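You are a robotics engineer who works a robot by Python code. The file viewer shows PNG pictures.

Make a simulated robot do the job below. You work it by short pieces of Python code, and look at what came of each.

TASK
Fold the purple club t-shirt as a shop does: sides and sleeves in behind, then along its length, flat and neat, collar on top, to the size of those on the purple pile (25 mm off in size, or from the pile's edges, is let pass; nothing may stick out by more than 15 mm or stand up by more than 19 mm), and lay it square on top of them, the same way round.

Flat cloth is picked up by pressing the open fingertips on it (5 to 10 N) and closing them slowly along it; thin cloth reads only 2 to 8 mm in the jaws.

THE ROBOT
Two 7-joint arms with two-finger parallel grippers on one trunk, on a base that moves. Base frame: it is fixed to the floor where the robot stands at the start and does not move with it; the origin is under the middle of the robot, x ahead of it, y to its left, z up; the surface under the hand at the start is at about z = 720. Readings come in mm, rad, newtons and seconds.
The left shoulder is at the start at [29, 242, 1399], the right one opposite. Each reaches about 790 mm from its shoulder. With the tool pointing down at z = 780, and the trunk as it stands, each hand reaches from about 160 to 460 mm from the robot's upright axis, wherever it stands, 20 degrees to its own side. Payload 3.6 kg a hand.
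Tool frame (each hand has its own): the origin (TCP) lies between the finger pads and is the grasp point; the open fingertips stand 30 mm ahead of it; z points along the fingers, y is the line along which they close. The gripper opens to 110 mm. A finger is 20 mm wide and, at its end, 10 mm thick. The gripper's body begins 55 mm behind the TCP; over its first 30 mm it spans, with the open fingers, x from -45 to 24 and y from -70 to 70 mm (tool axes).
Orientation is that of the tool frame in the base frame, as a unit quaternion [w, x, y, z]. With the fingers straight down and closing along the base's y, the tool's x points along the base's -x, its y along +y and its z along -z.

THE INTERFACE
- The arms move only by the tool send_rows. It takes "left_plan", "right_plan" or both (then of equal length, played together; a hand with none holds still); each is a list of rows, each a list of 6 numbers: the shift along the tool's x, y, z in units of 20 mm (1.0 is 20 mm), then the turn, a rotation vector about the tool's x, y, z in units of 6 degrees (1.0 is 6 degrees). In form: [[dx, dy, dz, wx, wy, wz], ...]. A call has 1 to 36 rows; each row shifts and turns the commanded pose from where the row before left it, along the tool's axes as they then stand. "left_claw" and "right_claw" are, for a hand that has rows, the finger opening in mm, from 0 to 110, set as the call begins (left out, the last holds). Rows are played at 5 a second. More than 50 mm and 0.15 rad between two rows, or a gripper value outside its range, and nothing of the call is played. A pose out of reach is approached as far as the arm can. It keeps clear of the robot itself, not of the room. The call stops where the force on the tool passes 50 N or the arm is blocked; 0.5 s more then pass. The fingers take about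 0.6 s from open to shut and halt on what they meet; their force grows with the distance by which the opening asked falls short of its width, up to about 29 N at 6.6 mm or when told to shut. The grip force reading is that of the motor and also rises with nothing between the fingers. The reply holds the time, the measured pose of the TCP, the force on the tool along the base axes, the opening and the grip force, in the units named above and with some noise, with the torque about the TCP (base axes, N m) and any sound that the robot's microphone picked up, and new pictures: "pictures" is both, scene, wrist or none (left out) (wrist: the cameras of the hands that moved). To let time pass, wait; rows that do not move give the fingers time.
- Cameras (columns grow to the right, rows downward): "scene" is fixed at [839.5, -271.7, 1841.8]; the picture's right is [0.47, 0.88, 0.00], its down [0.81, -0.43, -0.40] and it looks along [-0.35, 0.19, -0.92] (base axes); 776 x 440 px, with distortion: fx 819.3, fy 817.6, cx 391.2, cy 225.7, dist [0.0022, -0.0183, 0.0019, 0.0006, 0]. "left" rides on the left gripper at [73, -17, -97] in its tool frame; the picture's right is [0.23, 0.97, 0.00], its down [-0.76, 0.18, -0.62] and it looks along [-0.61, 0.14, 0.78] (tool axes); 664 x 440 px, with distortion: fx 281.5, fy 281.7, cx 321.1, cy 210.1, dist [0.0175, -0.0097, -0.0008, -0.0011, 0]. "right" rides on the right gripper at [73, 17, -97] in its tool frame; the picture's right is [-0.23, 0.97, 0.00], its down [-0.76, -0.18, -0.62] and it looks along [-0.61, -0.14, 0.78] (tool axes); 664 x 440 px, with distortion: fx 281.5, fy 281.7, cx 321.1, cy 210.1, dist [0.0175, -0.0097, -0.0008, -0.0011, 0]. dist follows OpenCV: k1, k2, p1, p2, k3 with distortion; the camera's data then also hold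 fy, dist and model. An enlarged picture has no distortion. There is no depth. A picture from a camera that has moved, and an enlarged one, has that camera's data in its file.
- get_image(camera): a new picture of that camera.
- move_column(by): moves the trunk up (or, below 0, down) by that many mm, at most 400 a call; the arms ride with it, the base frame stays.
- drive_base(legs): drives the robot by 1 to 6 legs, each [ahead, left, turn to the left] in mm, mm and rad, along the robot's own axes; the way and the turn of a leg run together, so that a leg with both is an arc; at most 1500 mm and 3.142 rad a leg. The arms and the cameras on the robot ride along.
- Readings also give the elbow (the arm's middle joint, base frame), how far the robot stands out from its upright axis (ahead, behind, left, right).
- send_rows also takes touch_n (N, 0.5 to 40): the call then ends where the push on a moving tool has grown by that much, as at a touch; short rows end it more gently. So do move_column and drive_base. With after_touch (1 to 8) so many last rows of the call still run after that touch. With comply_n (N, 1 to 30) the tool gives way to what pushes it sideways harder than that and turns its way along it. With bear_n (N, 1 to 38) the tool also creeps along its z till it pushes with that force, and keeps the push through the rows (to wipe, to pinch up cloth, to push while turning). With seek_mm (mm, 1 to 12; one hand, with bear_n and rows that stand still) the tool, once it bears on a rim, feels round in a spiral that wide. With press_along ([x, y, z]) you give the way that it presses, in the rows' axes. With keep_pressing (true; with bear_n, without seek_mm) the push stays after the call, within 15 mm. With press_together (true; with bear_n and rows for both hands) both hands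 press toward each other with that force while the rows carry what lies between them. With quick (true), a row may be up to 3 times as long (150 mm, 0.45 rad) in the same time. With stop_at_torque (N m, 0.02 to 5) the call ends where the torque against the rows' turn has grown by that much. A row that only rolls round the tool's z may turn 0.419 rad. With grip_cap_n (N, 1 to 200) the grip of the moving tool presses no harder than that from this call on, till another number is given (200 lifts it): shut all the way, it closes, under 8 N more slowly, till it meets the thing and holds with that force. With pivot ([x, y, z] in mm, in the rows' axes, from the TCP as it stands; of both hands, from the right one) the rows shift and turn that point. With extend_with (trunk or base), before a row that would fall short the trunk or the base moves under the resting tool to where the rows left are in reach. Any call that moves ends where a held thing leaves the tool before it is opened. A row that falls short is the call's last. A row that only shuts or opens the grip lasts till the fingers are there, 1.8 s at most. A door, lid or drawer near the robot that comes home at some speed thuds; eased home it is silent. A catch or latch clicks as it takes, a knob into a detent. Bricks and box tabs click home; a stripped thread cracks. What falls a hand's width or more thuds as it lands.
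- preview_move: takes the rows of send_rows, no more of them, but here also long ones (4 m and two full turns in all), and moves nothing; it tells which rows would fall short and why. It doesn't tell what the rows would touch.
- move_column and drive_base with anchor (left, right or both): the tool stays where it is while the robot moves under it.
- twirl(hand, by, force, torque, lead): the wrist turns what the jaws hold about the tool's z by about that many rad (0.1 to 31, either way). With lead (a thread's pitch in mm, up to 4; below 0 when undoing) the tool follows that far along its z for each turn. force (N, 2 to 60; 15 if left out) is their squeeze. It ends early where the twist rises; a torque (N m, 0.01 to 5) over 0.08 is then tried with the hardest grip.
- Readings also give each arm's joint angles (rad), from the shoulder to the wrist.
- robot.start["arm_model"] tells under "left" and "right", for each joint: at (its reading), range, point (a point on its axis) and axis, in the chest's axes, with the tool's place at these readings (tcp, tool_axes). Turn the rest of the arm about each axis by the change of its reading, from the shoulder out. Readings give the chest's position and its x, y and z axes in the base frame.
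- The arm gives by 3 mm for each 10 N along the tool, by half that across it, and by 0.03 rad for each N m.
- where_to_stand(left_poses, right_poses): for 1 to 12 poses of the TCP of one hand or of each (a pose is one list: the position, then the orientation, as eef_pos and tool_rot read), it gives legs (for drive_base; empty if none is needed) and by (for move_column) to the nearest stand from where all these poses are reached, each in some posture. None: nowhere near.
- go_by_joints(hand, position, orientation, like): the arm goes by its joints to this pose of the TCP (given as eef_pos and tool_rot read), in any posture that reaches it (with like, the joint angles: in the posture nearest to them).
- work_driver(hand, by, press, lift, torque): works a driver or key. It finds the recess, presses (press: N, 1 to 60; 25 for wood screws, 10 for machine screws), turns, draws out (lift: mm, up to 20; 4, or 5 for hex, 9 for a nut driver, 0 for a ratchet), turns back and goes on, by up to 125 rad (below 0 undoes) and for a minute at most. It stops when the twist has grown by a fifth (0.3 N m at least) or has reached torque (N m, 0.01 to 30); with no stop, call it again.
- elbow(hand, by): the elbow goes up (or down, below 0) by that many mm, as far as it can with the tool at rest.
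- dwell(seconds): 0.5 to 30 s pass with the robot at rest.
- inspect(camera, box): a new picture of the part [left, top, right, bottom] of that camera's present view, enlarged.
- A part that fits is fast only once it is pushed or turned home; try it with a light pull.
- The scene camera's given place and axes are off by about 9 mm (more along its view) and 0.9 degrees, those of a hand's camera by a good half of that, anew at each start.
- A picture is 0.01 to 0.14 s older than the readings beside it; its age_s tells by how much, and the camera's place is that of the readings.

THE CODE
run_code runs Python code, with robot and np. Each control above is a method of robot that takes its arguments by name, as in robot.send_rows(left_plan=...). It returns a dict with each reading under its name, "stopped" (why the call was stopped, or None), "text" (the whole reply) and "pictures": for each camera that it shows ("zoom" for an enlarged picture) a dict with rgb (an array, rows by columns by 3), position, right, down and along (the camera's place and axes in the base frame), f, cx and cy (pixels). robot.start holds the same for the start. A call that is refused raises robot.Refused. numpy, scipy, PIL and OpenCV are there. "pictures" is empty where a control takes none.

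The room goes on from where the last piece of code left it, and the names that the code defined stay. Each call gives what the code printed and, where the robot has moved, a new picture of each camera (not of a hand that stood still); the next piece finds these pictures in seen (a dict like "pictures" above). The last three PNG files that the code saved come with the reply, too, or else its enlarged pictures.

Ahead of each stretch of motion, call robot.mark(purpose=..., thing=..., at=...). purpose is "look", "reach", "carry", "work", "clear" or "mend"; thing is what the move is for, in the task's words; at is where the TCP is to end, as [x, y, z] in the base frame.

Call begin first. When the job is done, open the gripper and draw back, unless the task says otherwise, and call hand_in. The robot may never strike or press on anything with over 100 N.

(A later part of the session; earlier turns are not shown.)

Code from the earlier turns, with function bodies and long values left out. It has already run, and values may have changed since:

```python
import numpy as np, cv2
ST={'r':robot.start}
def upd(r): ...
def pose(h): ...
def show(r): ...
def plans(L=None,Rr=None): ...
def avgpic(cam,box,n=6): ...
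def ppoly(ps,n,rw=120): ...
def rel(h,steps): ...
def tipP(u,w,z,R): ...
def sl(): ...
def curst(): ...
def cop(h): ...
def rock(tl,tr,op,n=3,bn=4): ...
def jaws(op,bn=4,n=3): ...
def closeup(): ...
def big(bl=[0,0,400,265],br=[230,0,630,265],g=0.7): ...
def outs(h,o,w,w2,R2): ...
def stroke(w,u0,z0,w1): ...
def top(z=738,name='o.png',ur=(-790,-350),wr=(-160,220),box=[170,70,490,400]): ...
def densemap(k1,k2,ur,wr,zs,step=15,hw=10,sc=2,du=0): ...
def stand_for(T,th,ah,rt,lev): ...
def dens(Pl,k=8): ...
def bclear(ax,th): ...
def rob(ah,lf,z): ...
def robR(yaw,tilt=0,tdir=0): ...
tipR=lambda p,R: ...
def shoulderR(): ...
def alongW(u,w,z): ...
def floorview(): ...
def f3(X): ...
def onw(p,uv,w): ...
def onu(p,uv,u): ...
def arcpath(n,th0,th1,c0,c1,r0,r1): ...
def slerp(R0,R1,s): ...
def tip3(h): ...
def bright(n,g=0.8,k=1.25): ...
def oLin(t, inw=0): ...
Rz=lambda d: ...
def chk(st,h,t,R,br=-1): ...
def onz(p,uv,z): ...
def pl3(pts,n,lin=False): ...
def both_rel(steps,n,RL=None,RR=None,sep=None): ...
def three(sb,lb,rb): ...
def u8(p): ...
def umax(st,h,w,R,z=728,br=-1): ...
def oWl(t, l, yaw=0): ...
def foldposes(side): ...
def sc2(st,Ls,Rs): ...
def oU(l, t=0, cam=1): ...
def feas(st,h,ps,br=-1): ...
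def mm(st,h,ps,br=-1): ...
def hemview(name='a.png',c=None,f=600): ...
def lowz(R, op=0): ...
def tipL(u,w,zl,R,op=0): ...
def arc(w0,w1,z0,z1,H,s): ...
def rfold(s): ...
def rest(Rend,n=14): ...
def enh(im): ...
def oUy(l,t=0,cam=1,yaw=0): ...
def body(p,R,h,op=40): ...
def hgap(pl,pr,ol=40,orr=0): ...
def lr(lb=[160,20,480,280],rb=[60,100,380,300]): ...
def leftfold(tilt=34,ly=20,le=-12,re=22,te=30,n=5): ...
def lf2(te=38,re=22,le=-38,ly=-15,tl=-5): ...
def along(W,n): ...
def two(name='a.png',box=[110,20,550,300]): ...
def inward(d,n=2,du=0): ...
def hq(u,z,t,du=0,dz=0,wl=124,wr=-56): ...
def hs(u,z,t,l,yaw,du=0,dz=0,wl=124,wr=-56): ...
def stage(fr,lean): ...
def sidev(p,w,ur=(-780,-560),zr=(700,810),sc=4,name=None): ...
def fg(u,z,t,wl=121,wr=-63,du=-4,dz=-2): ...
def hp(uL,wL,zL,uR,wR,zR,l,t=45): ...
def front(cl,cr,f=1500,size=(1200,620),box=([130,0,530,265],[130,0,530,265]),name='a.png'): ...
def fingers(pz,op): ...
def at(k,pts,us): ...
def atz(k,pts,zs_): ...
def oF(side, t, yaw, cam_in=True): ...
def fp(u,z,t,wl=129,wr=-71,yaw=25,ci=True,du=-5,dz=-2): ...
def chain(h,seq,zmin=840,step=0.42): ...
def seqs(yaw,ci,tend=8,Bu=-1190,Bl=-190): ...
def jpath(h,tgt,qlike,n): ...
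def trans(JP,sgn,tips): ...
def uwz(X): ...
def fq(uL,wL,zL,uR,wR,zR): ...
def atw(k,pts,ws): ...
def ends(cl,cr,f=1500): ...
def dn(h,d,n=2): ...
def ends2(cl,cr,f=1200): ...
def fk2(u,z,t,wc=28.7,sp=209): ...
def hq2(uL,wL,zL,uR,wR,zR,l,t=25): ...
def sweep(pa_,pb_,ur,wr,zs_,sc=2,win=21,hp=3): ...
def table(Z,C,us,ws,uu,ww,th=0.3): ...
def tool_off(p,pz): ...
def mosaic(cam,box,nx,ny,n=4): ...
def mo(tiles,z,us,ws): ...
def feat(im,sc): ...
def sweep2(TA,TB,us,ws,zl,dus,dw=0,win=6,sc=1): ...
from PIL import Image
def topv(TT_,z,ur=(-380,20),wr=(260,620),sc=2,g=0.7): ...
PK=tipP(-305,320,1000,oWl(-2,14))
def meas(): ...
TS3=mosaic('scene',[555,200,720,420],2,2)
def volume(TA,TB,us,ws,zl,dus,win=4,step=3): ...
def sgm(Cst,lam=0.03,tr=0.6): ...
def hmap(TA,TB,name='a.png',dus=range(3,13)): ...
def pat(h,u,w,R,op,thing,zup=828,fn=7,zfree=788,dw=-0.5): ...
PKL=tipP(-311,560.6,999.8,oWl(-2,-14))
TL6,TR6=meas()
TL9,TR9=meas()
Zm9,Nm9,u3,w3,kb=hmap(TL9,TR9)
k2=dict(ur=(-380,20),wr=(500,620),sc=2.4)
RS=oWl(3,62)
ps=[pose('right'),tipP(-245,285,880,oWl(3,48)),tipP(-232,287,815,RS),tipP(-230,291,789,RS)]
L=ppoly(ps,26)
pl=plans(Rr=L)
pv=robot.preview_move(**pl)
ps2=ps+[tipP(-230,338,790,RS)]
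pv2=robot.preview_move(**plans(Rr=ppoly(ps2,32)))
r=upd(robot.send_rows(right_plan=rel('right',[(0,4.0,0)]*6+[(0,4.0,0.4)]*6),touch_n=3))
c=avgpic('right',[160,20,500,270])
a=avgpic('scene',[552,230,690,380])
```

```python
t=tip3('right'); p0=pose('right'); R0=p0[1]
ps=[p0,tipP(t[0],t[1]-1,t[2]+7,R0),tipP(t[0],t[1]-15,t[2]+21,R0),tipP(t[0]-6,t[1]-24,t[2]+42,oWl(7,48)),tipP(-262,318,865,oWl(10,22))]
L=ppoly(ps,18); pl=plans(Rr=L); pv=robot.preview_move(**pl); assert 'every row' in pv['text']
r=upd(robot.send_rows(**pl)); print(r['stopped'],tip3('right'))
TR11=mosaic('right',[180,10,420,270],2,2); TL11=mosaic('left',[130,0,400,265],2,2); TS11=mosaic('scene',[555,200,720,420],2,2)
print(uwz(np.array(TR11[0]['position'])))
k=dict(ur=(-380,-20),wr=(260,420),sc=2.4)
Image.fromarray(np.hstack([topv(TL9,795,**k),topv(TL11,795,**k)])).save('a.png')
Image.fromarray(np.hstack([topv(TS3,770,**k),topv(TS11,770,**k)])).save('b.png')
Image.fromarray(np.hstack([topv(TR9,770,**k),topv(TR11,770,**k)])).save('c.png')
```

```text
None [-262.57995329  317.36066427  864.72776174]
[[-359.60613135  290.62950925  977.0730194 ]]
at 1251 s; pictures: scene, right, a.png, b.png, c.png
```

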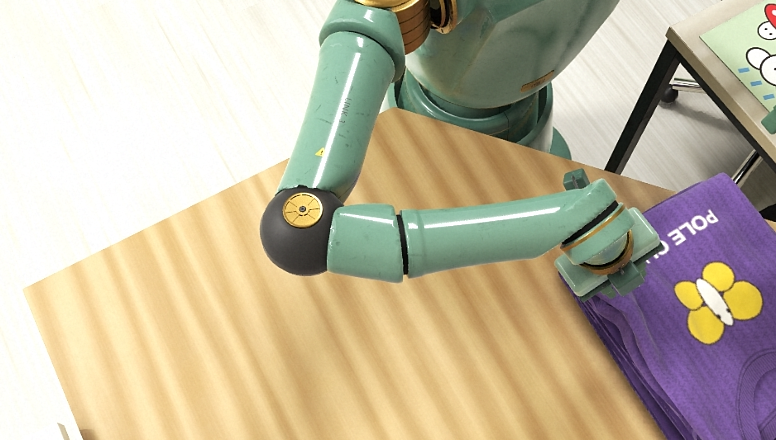

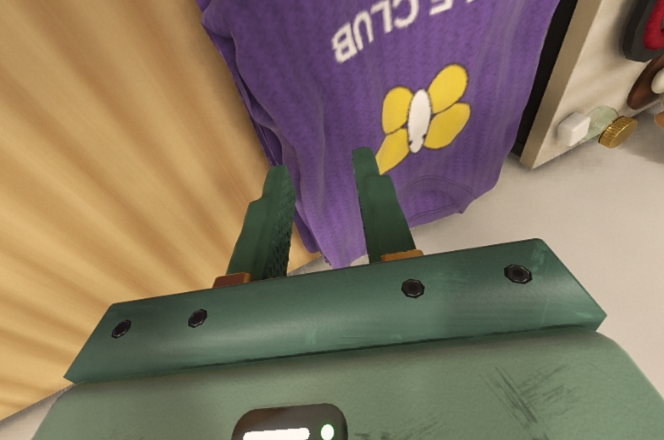

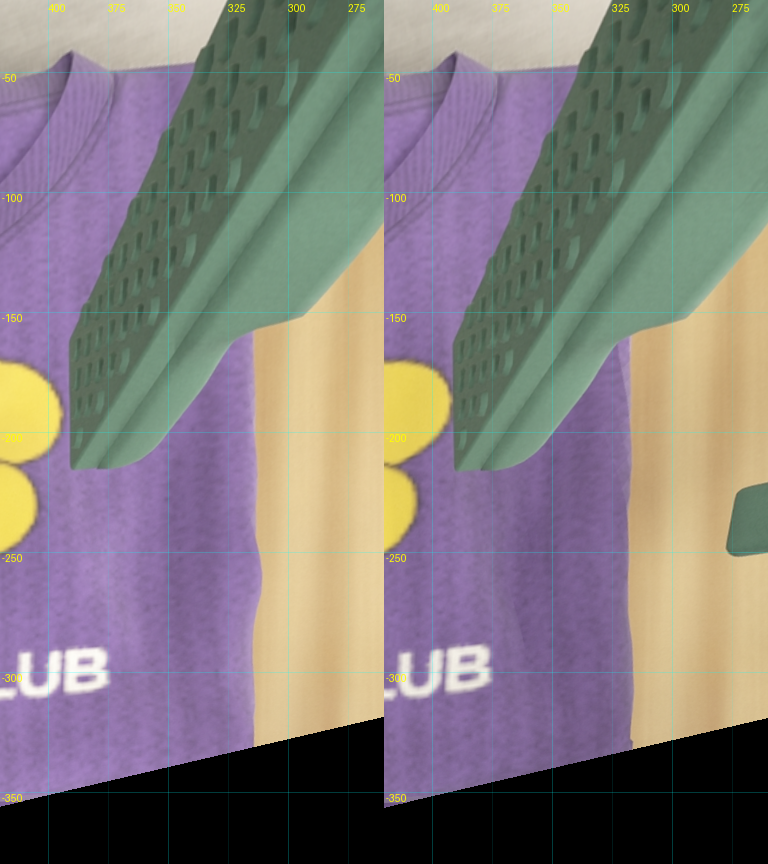

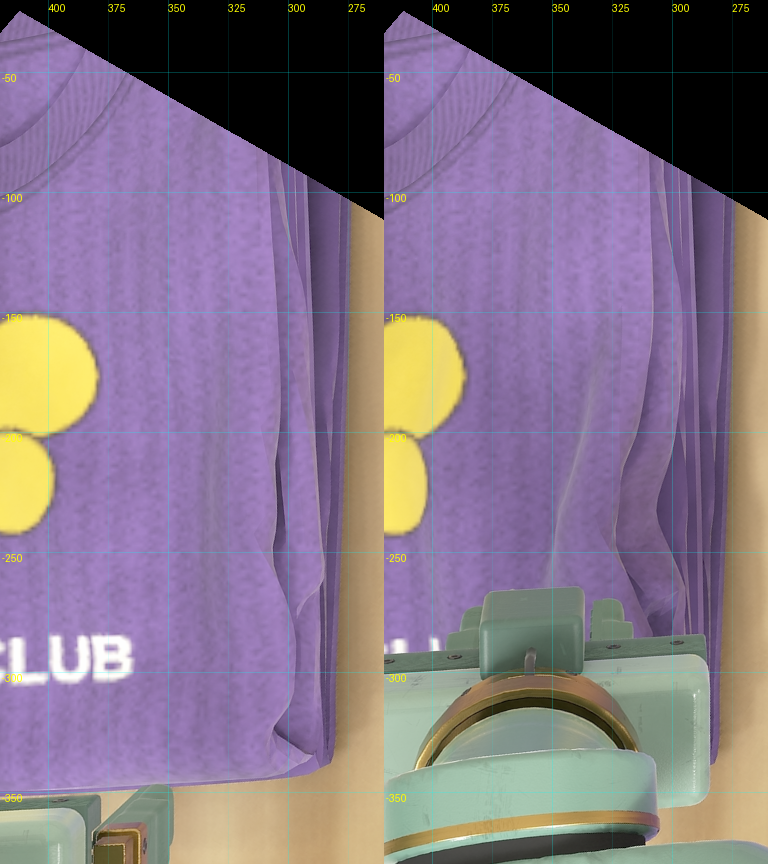

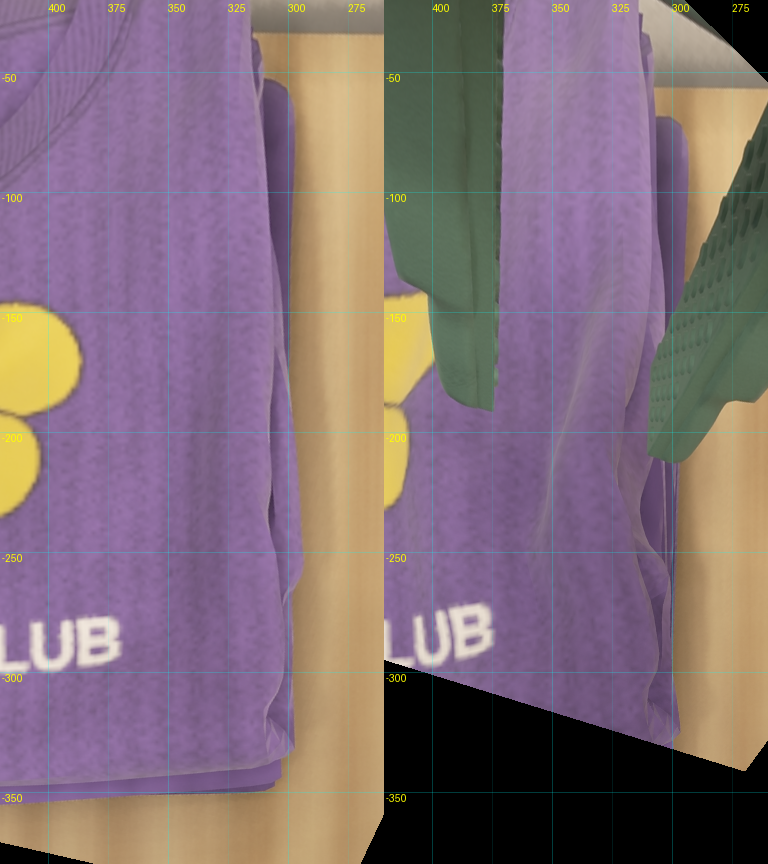

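```python
p0=pose('right'); Rp=oWl(6,10)
ps=[p0,tipP(-246,338,835,oWl(7,13)),tipP(-244,338,812,Rp),tipP(-244,334,797,Rp),tipP(-244,331,785,Rp)]
L=ppoly(ps,16)
robot.mark(purpose="work",thing="purple club t-shirt, right edge smoothed flat",at=list(map(float,tipP(-244,329,774,Rp)[0])))
pl=plans(Rr=L); pv=robot.preview_move(**pl); assert 'every row' in pv['text']
r=upd(robot.send_rows(**pl,right_claw=0)); print(r['stopped'],r['right_wrist_force'],tip3('right'))
r=upd(robot.send_rows(right_plan=rel('right',[(0,-0.7,-2.5)]*3+[(0,0,-2)]*6),touch_n=6)); print(r['stopped'],r['right_wrist_force'],tip3('right'))
robot.mark(purpose="clear",thing="purple club t-shirt",at=list(map(float,PK[0])))
r=upd(robot.send_rows(right_plan=rel('right',[(0,0,2),(0,0,4),(0,0,6),(0,0,8),(0,0,10),(0,0,14),(-2,0,18)])))
L=ppoly([pose('right'),PK],10); pl=plans(Rr=L); pv=robot.preview_move(**pl); assert 'every row' in pv['text']
r=upd(robot.send_rows(**pl,right_claw=100)); show(r)
TL12,TR12=meas()
Zm12,Nm12,u3,w3,kb=hmap(TL12,TR12)
table(Zm12,Nm12,u3,w3,range(-40,-360,-20),[570,560,550,540,520,500,480,440,400,390,380,370,360,350,340,330,320,310],0.2)
print(np.percentile(Zm12[Nm12>0.3],[5,25,50,75,90,95,99]))
Image.fromarray(topv(TL12,785)).save('b.png'); Image.fromarray(topv(TR12,785)).save('c.png')
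```

```text
None [0.1, -0.2, -0.2] [-243.44253435  330.98533876  784.70580554]
stopped in row 9 (right hand): the force on the tool changed by as much as was asked; the commanded pose now lies on the row's line, as far along as the tool got [-0.3, -0.7, 2.3] [-242.97081255  329.36338441  772.59968927]
t 1261.3 stopped: None
left [ 599.5  382.9 1028.6] z [-0.03 -0.24 -0.97] y [-0.04  0.97 -0.24] F [-0.3, 0.2, -0.7] open 99.7 grip 0.0 elbow [459.9, 677.0, 1177.8] q [2.379, 0.721, -1.695, 1.913, 2.669, -1.731, 1.703]
right [ 617.7  127.8 1028.8] z [-0.05  0.24 -0.97] y [-0.04  0.97  0.25] F [0.1, -0.1, -0.4] open 100.3 grip 0.1 elbow [500.9, -176.1, 1169.2] q [2.344, 0.731, -1.658, 1.89, 2.667, -1.77, 1.714]
base [133.5, 234.8, 0.042] chest [239.4, 240.8, 1059.8] [0.9577, 0.0445, -0.2842] travel [-173.0, 590.0] out [540.0, 320.0, 490.0, 490.0]
["right joints allow a turn about the tool's z of: [1.745, -5.411]"]
       570  560  550  540  520  500  480  440  400  390  380  370  360  350  340  330  320  310
  -40    .    .    .    .  791  786  784  767  776  780  781  780  780  780  781    .    .    .
  -60    .    .    .    .  790  786  783  774  778  778  778  778  780  780    .    .    .    .
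  -80    .    .    .    .    .  786  778  771  776  777  778  779  780  766    .    .    .    .
 -100    .    .    .    .    .  788  778  773  778  779  779  780    .    .    .    .    .    .
 -120    .    .    .    .    .  784  780  775  779  779  779  776    .    .    .    .    .    .
 -140  766    .    .    .    .    .  781  776  779  781  765    .    .    .    .    .    .    .
 -160  792  795  796    .    .    .  776  777  771  782  760    .    .    .    .    .    .  769
 -180  793  796  796  796    .    .  765    .  786    .    .    .    .    .    .  801  790    .
 -200  777  794  794  794  776    .  784  782    .  770    .    .    .    .  782  789  791  778
 -220  776  791  789  789  793  788  789  782  788  789  788  782  780  779  780  784  789  771
 -240  777  789  787  787  792  790  789  782  789  790  788  783  779  778  780  783  786  772
 -260  778  790  787  787  792  794  790  783  786  790  788  784  779  779  784  787  787  774
 -280  794  794  788  788  794  797  792  783  784  787  788  786  782  782  785  789  789  774
 -300  797  794  789  789  794  798  791  782  780  781  784  786  785  785  787  790  790  773
 -320  795  794  793  792  794  795  791  781  780  782  786  789  790  789  789  791  791  767
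 -340    .    .  792  792  792  792  790  785  782  783  785  786    .    .    .    .    .    .
[766. 778. 782. 789. 793. 795. 799.]
at 1261 s; pictures: scene, right, a.png, b.png, c.png
```

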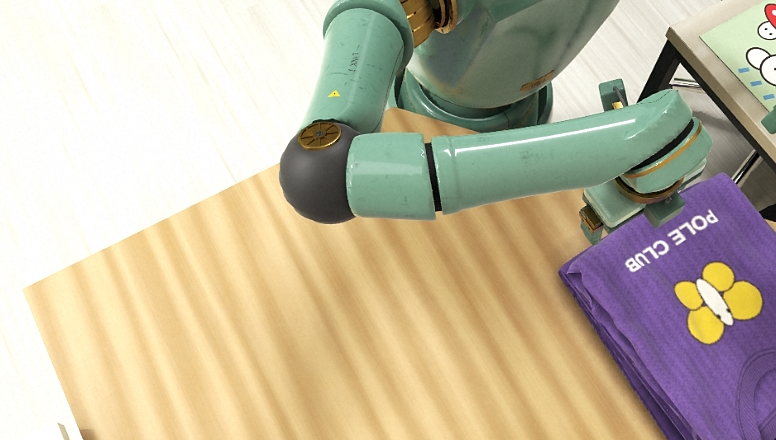

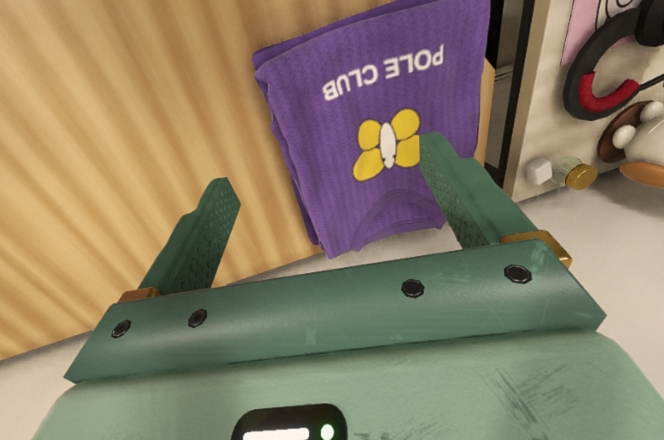

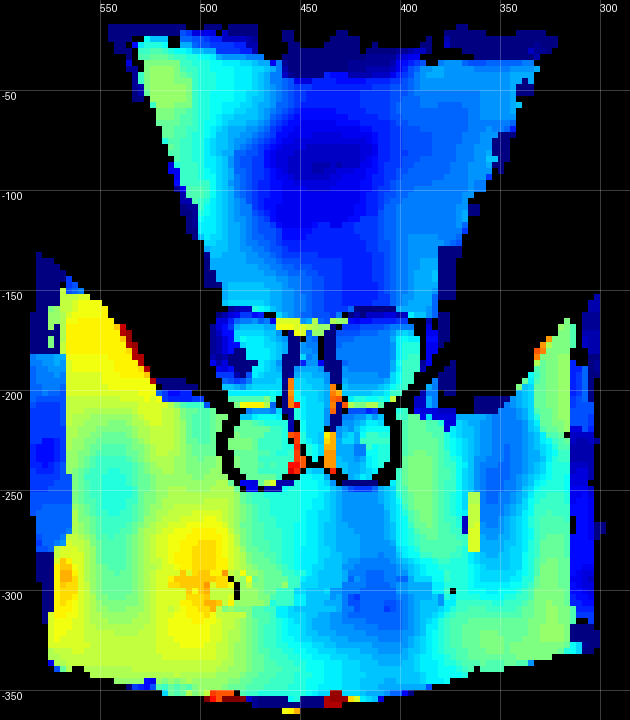

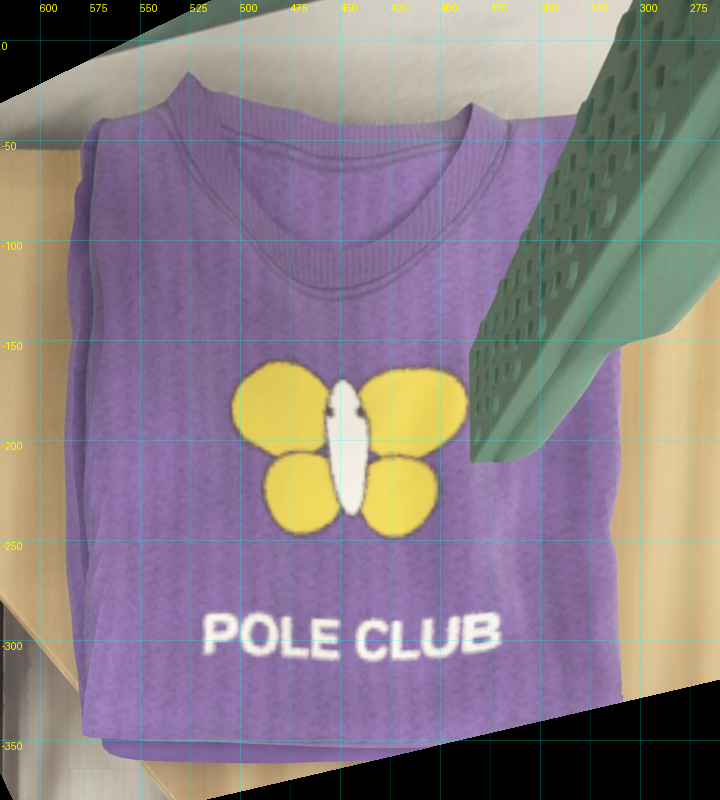

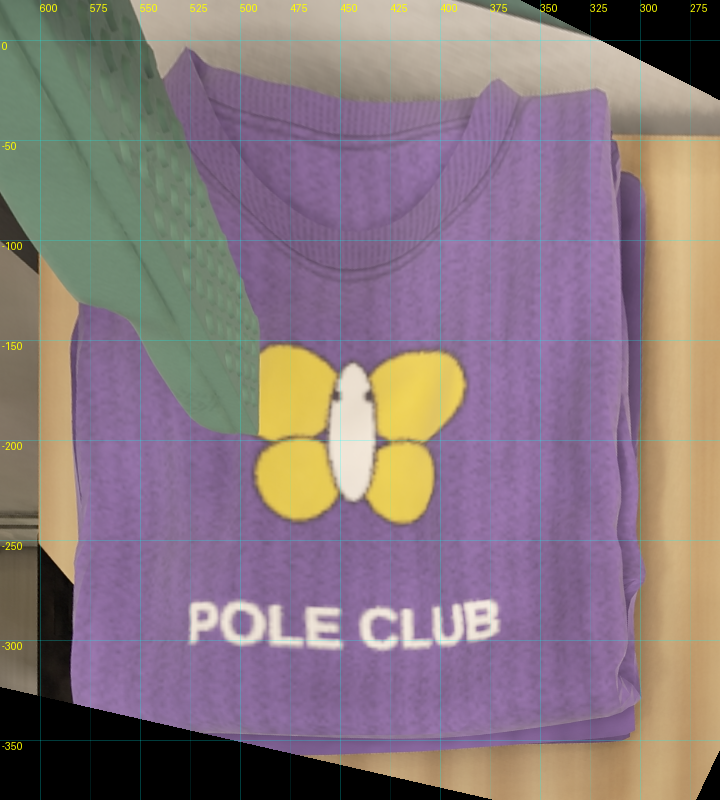

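```python
TRe=mosaic('right',[245,40,345,265],1,3); TSe=mosaic('scene',[552,250,680,440],2,2)
k=dict(ur=(-365,-5),wr=(275,345),sc=3)
Image.fromarray(np.hstack([topv(TR9,770,**k),topv(TRe,770,**k),topv(TSe,770,**k)])).save('a.png')
a=avgpic('scene',[545,160,776,440]); Image.fromarray(u8(a)['rgb']).save('b.png')
```

```text
at 1261 s; pictures: a.png, b.png
```

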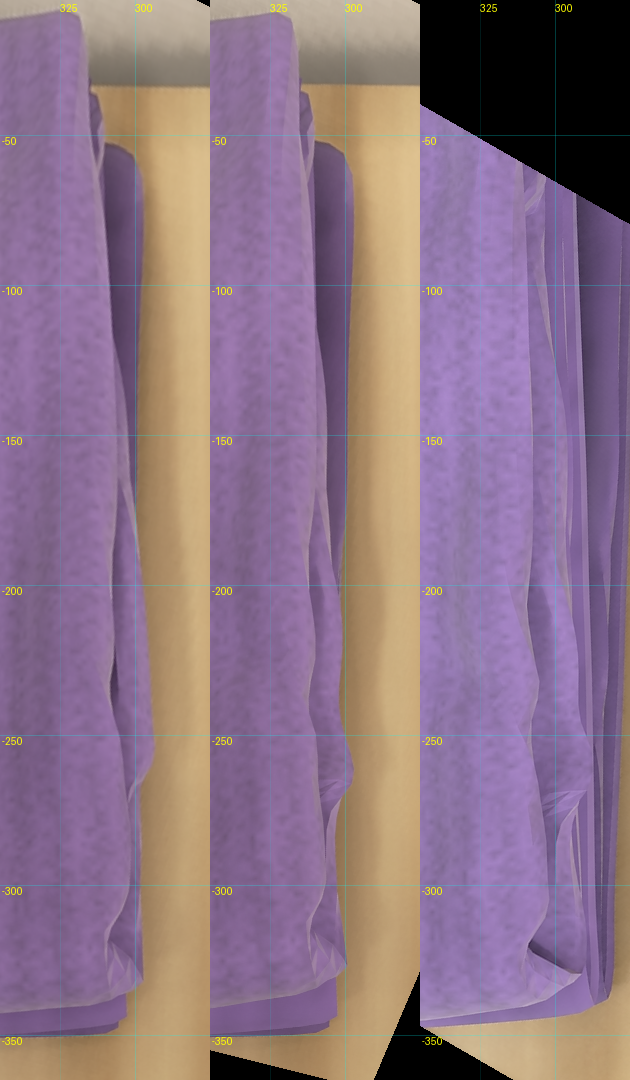

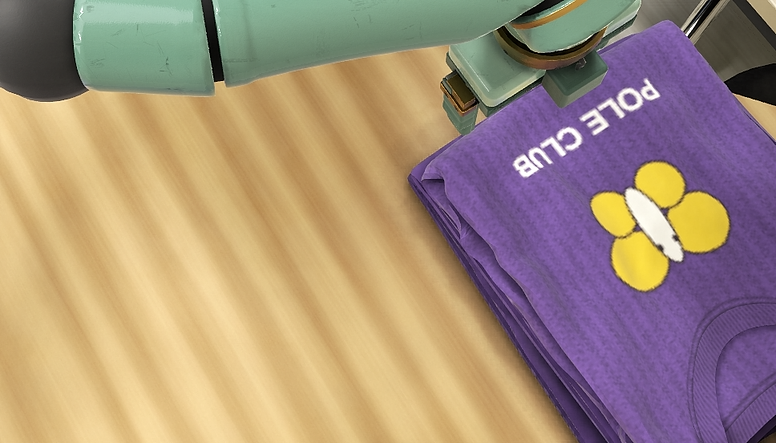

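```python
ps=[pose('right'),tipP(-285,303,950,oWl(0,27))]
robot.mark(purpose="reach",thing="purple club t-shirt, right hem roll",at=list(map(float,tipP(-263,293,787,RS)[0])))
L=ppoly(ps,8); pl=plans(Rr=L); pv=robot.preview_move(**pl); assert 'every row' in pv['text']
r=upd(robot.send_rows(**pl,right_claw=30)); print(r['stopped'],tip3('right'))
TR13=mosaic('right',[220,0,520,265],3,2)
print(uwz(np.array(TR13[0]['position'])))
Zm13,Nm13,u3,w3,kb=hmap(TL12,TR13,dus=range(3,15)); print(np.median(kb[Nm13>0.4])+3)
table(Zm13,Nm13,u3,w3,range(-30,-340,-15),[575,570,565,560,555,550,540,530,520,510,500,480,460],0.2)
Image.fromarray(topv(TR13,790)).save('c.png')
```

```text
None [-285.37079624  303.14884657  949.70151122]
[[-361.10953426  260.79174612 1073.3442829 ]]
8.0
       575  570  565  560  555  550  540  530  520  510  500  480  460
  -30    .  768  767  767  764  766  776  783  786  785  781    .    .
  -45  766  766  765  765  765  777  787  788  789  789  784  782    .
  -60  765  766  766  766  777  789  788  788  788  786  784  780    .
  -75  776  766  780  780  791  791  789  788  787  785  784  777    .
  -90  776  765  767  792  792  792  791  790  788  787  785  776  800
 -105  777  779  782  793  793  793  793  791  789  788  786  777  808
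 -120  776  779  781  794  794  794  793  792  788  785  782  779    .
 -135  774  779  780  793  793  793  792  792  787  782  780  779  786
 -150  773  780  780  781  792  792  792  791  785  782  780  780  779
 -165  772  791  793  793  793  793  793  792  788  782  781  780  790
 -180  770  792  793  793  793  793  794  793  790  785    .  783  779
 -195  780  792  791  791  791  791  793  793  791  789  802  782  769
 -210  778  791  790  790  789  789  789  791  792  788  787  798  772
 -225  776  789  789  788  787  786  786  779  791  789  787  788  785
 -240  777  778  788  787  784  784  784  778  789  789  788  788  785
 -255  779  779  788  787  785  783  783  794  789  790  791  788  784
 -270  780  792  791  789  787  785  785  780  792  793  794  788  785
 -285  770  794  793  792  789  786  786  796  792  794  795  791  785
 -300  770  794  794  793  789  787  786  788  791  794  795  799  787
 -315  791  793  792  792    .    .  788  789  792  793  794  791  783
 -330    .    .    .    .    .    .    .    .    .    .    .  789  784
at 1263 s; pictures: scene, right, a.png, c.png
```

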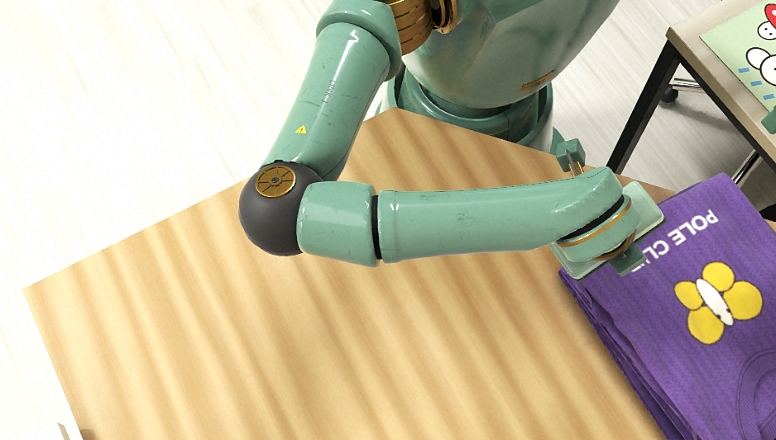

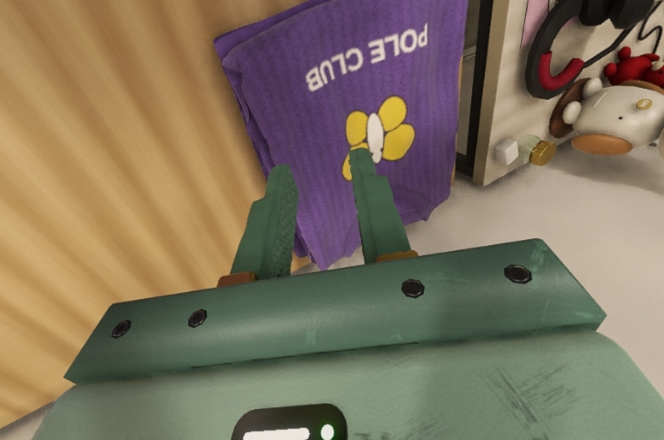

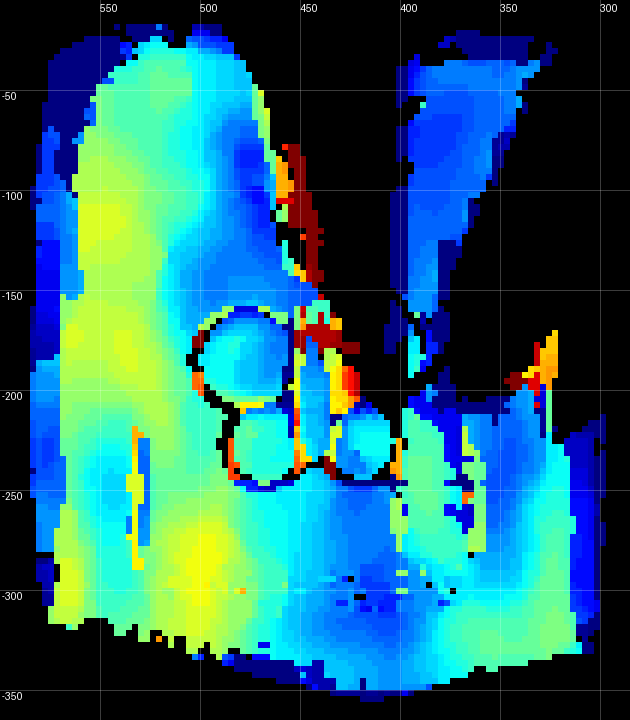

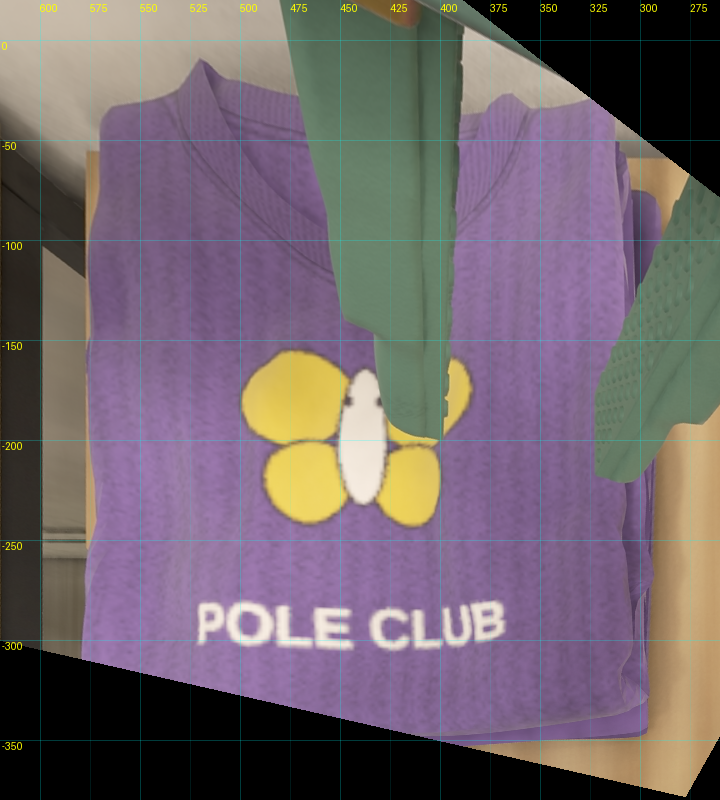

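```python
ps=[pose('right'),tipP(-270,288,860,oWl(3,50)),tipP(-263,288,808,RS),tipP(-262,292,786,RS)]
L=ppoly(ps,20); pl=plans(Rr=L); pv=robot.preview_move(**pl); assert 'every row' in pv['text'],pv['text']
r=upd(robot.send_rows(**pl)); print(r['stopped'],tip3('right'),r['right_wrist_force'])
c=avgpic('right',[160,20,500,270]); Image.fromarray(u8(c)['rgb']).save('b.png'); bright('b.png')
robot.mark(purpose="work",thing="purple club t-shirt, right hem roll tucked in",at=list(map(float,tipP(-262,329,788,RS)[0])))
r=upd(robot.send_rows(right_plan=rel('right',[(0,4.1,0)]*5+[(0,4.1,0.4)]*4),touch_n=3)); show(r); print(tip3('right'))
c=avgpic('right',[160,20,500,270]); Image.fromarray(u8(c)['rgb']).save('c.png'); bright('c.png')
a=avgpic('scene',[552,230,690,380]); Image.fromarray(u8(a)['rgb']).save('a.png')
```

```text
None [-261.8835053   292.27518922  786.67004218] [-0.2, 1.0, -0.8]
t 1269.7 stopped: None
left [ 599.6  383.  1028.5] z [-0.03 -0.24 -0.97] y [-0.04  0.97 -0.24] F [-0.4, 0.2, -0.6] open 99.7 grip 0.2 elbow [460.0, 677.2, 1178.0] q [2.379, 0.721, -1.695, 1.913, 2.669, -1.731, 1.703]
right [657.1 119.7 801.8] z [ 0.02  0.88 -0.47] y [-0.02  0.47  0.88] F [-0.1, 0.5, -0.6] open 30.2 grip 0.1 elbow [448.9, -240.0, 963.0] q [1.339, 1.005, -1.419, 1.792, 2.524, -0.824, 0.428]
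base [133.5, 234.8, 0.042] chest [239.5, 241.0, 1059.8] [0.9577, 0.0444, -0.2842] travel [-173.0, 590.0] out [560.0, 320.0, 490.0, 560.0]
["right joints allow a turn about the tool's z of: [2.793, -4.014]"]
[-262.32994153  328.62750269  787.77004218]
at 1270 s; pictures: scene, right, b.png, c.png, a.png
```

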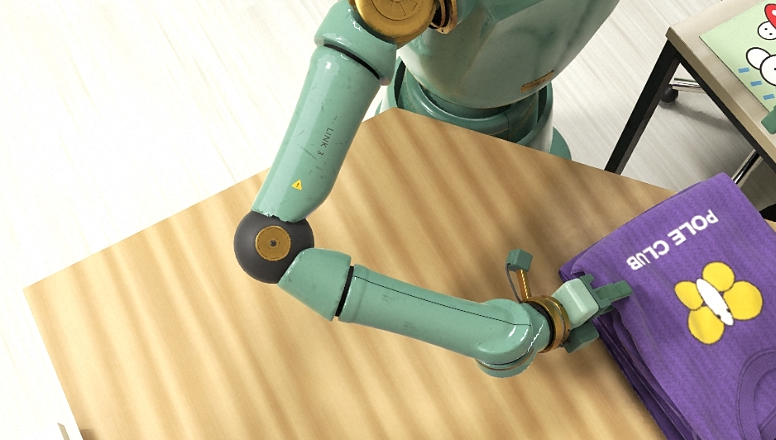

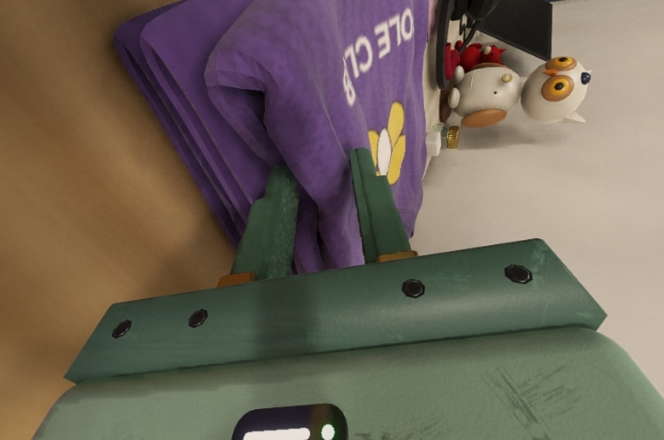

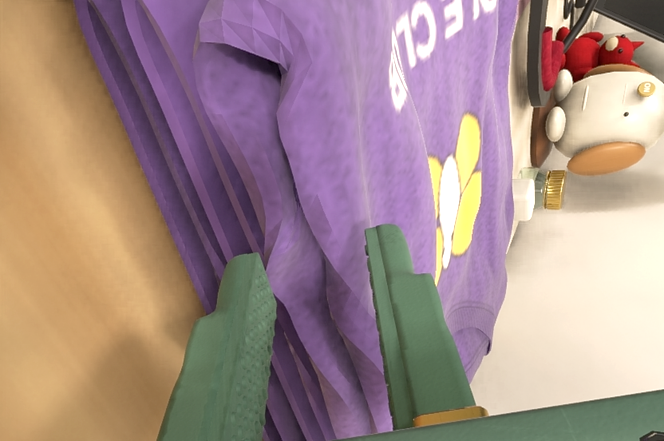

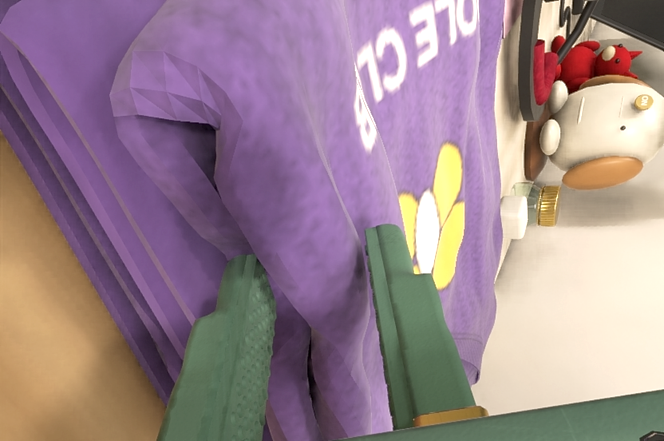

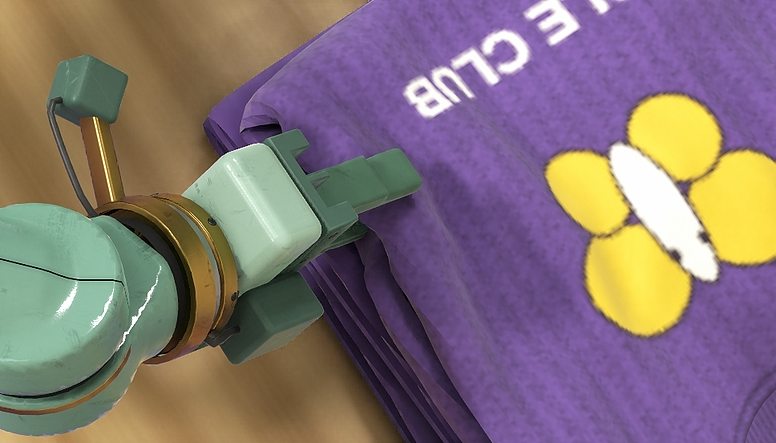

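```python
t=tip3('right'); p0=pose('right'); R0=p0[1]
robot.mark(purpose="clear",thing="purple club t-shirt",at=list(map(float,PK[0])))
ps=[p0,tipP(t[0],t[1]-16,t[2]+11,R0),tipP(t[0],t[1]-28,t[2]+26,oWl(3,58)),tipP(t[0]-6,t[1]-30,t[2]+70,oWl(2,46))]
L=ppoly(ps,13); pl=plans(Rr=L); pv=robot.preview_move(**pl); assert 'every row' in pv['text']
r=upd(robot.send_rows(**pl))
L=ppoly([pose('right'),PK],12); pl=plans(Rr=L); pv=robot.preview_move(**pl); assert 'every row' in pv['text']
r=upd(robot.send_rows(**pl,right_claw=100)); show(r)
TL14,TR14=meas()
Zm14,Nm14,u3,w3,kb=hmap(TL14,TR14)
table(Zm14,Nm14,u3,w3,range(-140,-360,-15),[560,500,440,400,390,380,370,360,350,340,335,330,325,320,315,310],0.2)
print(np.percentile(Zm14[Nm14>0.3],[5,25,50,75,90,95,99]))
TRe2=mosaic('right',[245,40,345,265],1,3); TSe2=mosaic('scene',[552,250,680,440],2,2)
k=dict(ur=(-365,-5),wr=(275,345),sc=3)
Image.fromarray(np.hstack([topv(TRe,770,**k),topv(TRe2,770,**k),topv(TSe,770,**k),topv(TSe2,770,**k)])).save('b.png')
Image.fromarray(topv(TR14,785)).save('c.png')
```

```text
t 1275.6 stopped: None
left [ 599.6  382.9 1028.5] z [-0.03 -0.24 -0.97] y [-0.04  0.97 -0.24] F [-0.3, 0.0, -0.6] open 99.7 grip 0.1 elbow [460.0, 677.2, 1178.0] q [2.379, 0.721, -1.695, 1.913, 2.669, -1.733, 1.703]
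right [ 615.3  128.7 1029.3] z [-0.04  0.24 -0.97] y [-0.05  0.97  0.24] F [0.2, -0.1, -0.6] open 100.3 grip 0.1 elbow [500.1, -175.1, 1173.0] q [2.36, 0.728, -1.672, 1.899, 2.667, -1.761, 1.712]
base [133.5, 234.8, 0.042] chest [239.5, 240.9, 1059.8] [0.9577, 0.0445, -0.2843] travel [-173.0, 590.0] out [530.0, 320.0, 490.0, 490.0]
["right joints allow a turn about the tool's z of: [1.745, -5.411]"]
       560  500  440  400  390  380  370  360  350  340  335  330  325  320  315  310
 -140    .    .  776  779  781  765    .    .    .    .    .    .    .    .    .    .
 -155  794    .  777  780  781    .    .    .    .    .    .    .    .    .    .    .
 -170  796    .  791  782    .  761    .    .    .    .    .    .    .  790  788  770
 -185  795    .  773  786  769    .    .    .    .    .    .  789  791  791  777    .
 -200  794    .  782    .  771    .    .    .    .  784  785  791  792  792  778  779
 -215  792  788  783  788  789  786  782  780  780  784  786  792  793  794  778  778
 -230  790  789  783  789  790  788  783  781  781  787  788  791  794  794  778  778
 -245  789  791  785  789  790  789  784  781  782  791  792  794  794  793  783  770
 -260  790  793  783  786  790  788  784  782  782  794  796  796  795  794  781  767
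 -275  792  796  783  785  788  789  787  783  784  794  795  796  795  793  764  766
 -290  793  796  782  782  784  786  786  785  785  792  794  796  796    .  761  763
 -305  794  797  782  778  783  787  787  787  788  791  793  794  794  793  760  760
 -320  794  795  781  780  784  787  790  791  790  791  792  792  793  792  769  768
 -335    .  793  784  782  784  786  789  790  789  789    .    .    .    .    .    .
 -350    .  804  784  772    .    .    .    .    .    .    .    .    .    .    .    .
[765.75 778.   783.   790.   794.   795.   798.  ]
at 1276 s; pictures: scene, right, a.png, b.png, c.png
```

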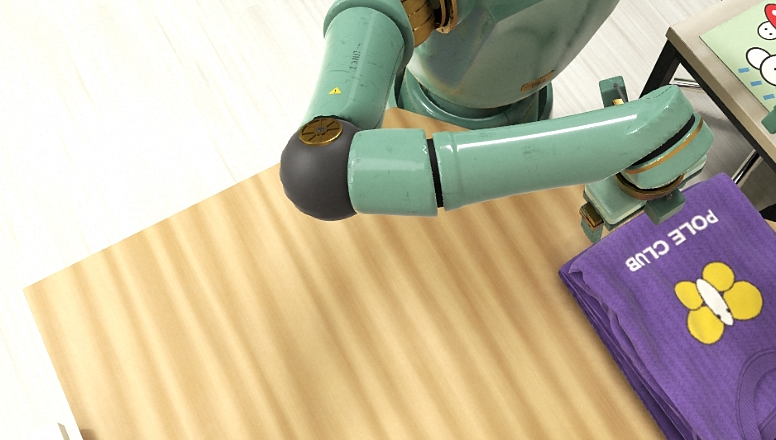

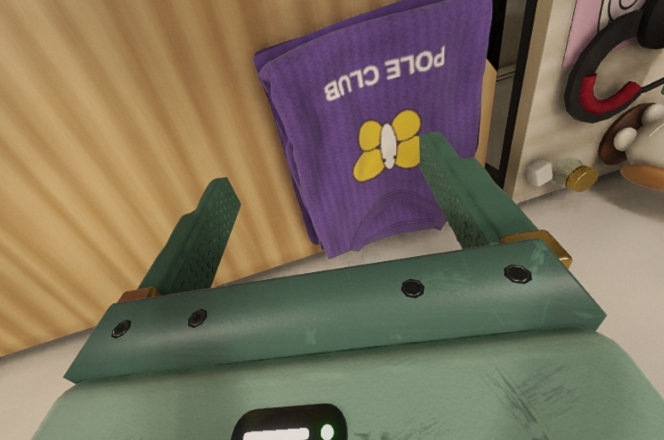

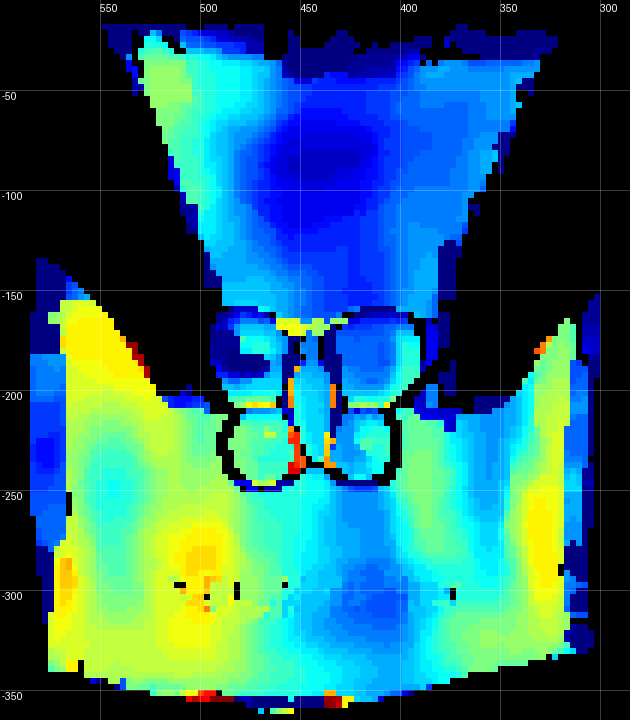

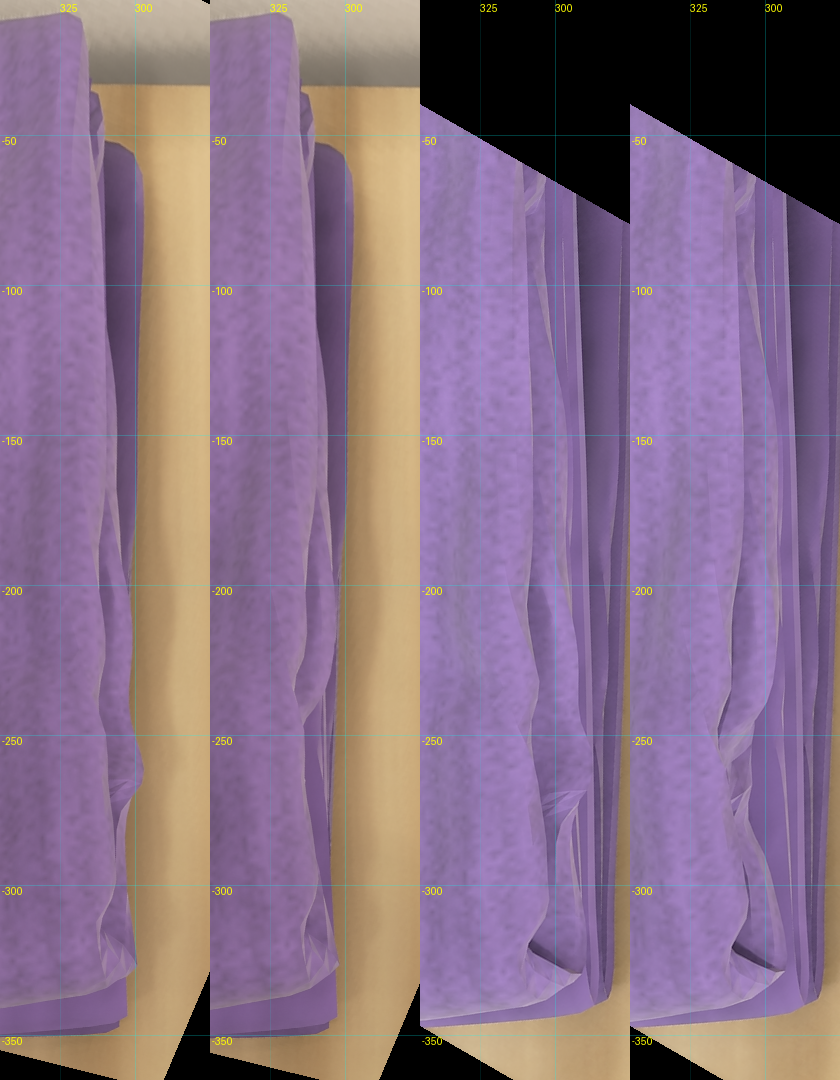

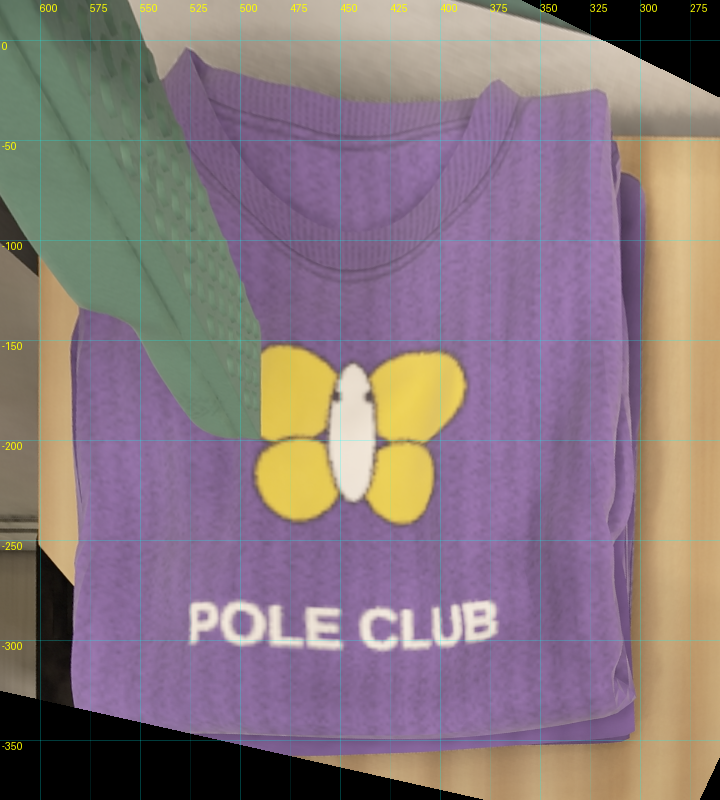

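```python
Image.fromarray(topv(TL14,783)).save('a.png')
a=avgpic('scene',[520,150,776,440]); Image.fromarray(u8(a)['rgb']).save('b.png')
r=ST['r']; print(tip3('left'),tip3('right'),r['left_opening'],r['right_opening'])
```

```text
[-311.19179439  560.39142424  999.3926259 ] [-306.31511835  320.10313211 1000.18610216] 99.7 100.3
at 1276 s; pictures: a.png, b.png
```

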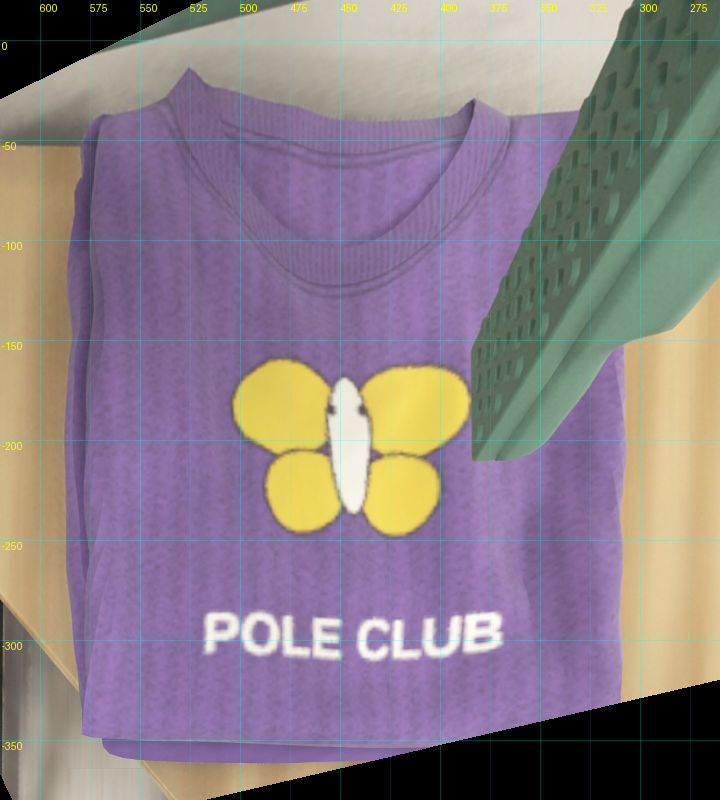

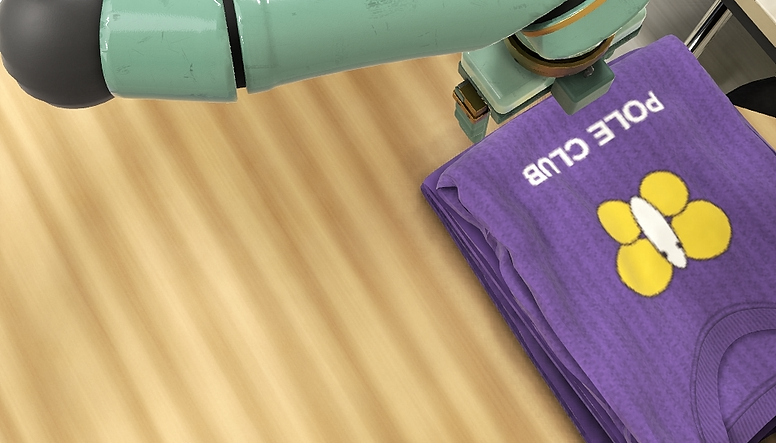

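Request:
hand_in()

```text
Handed in.
```

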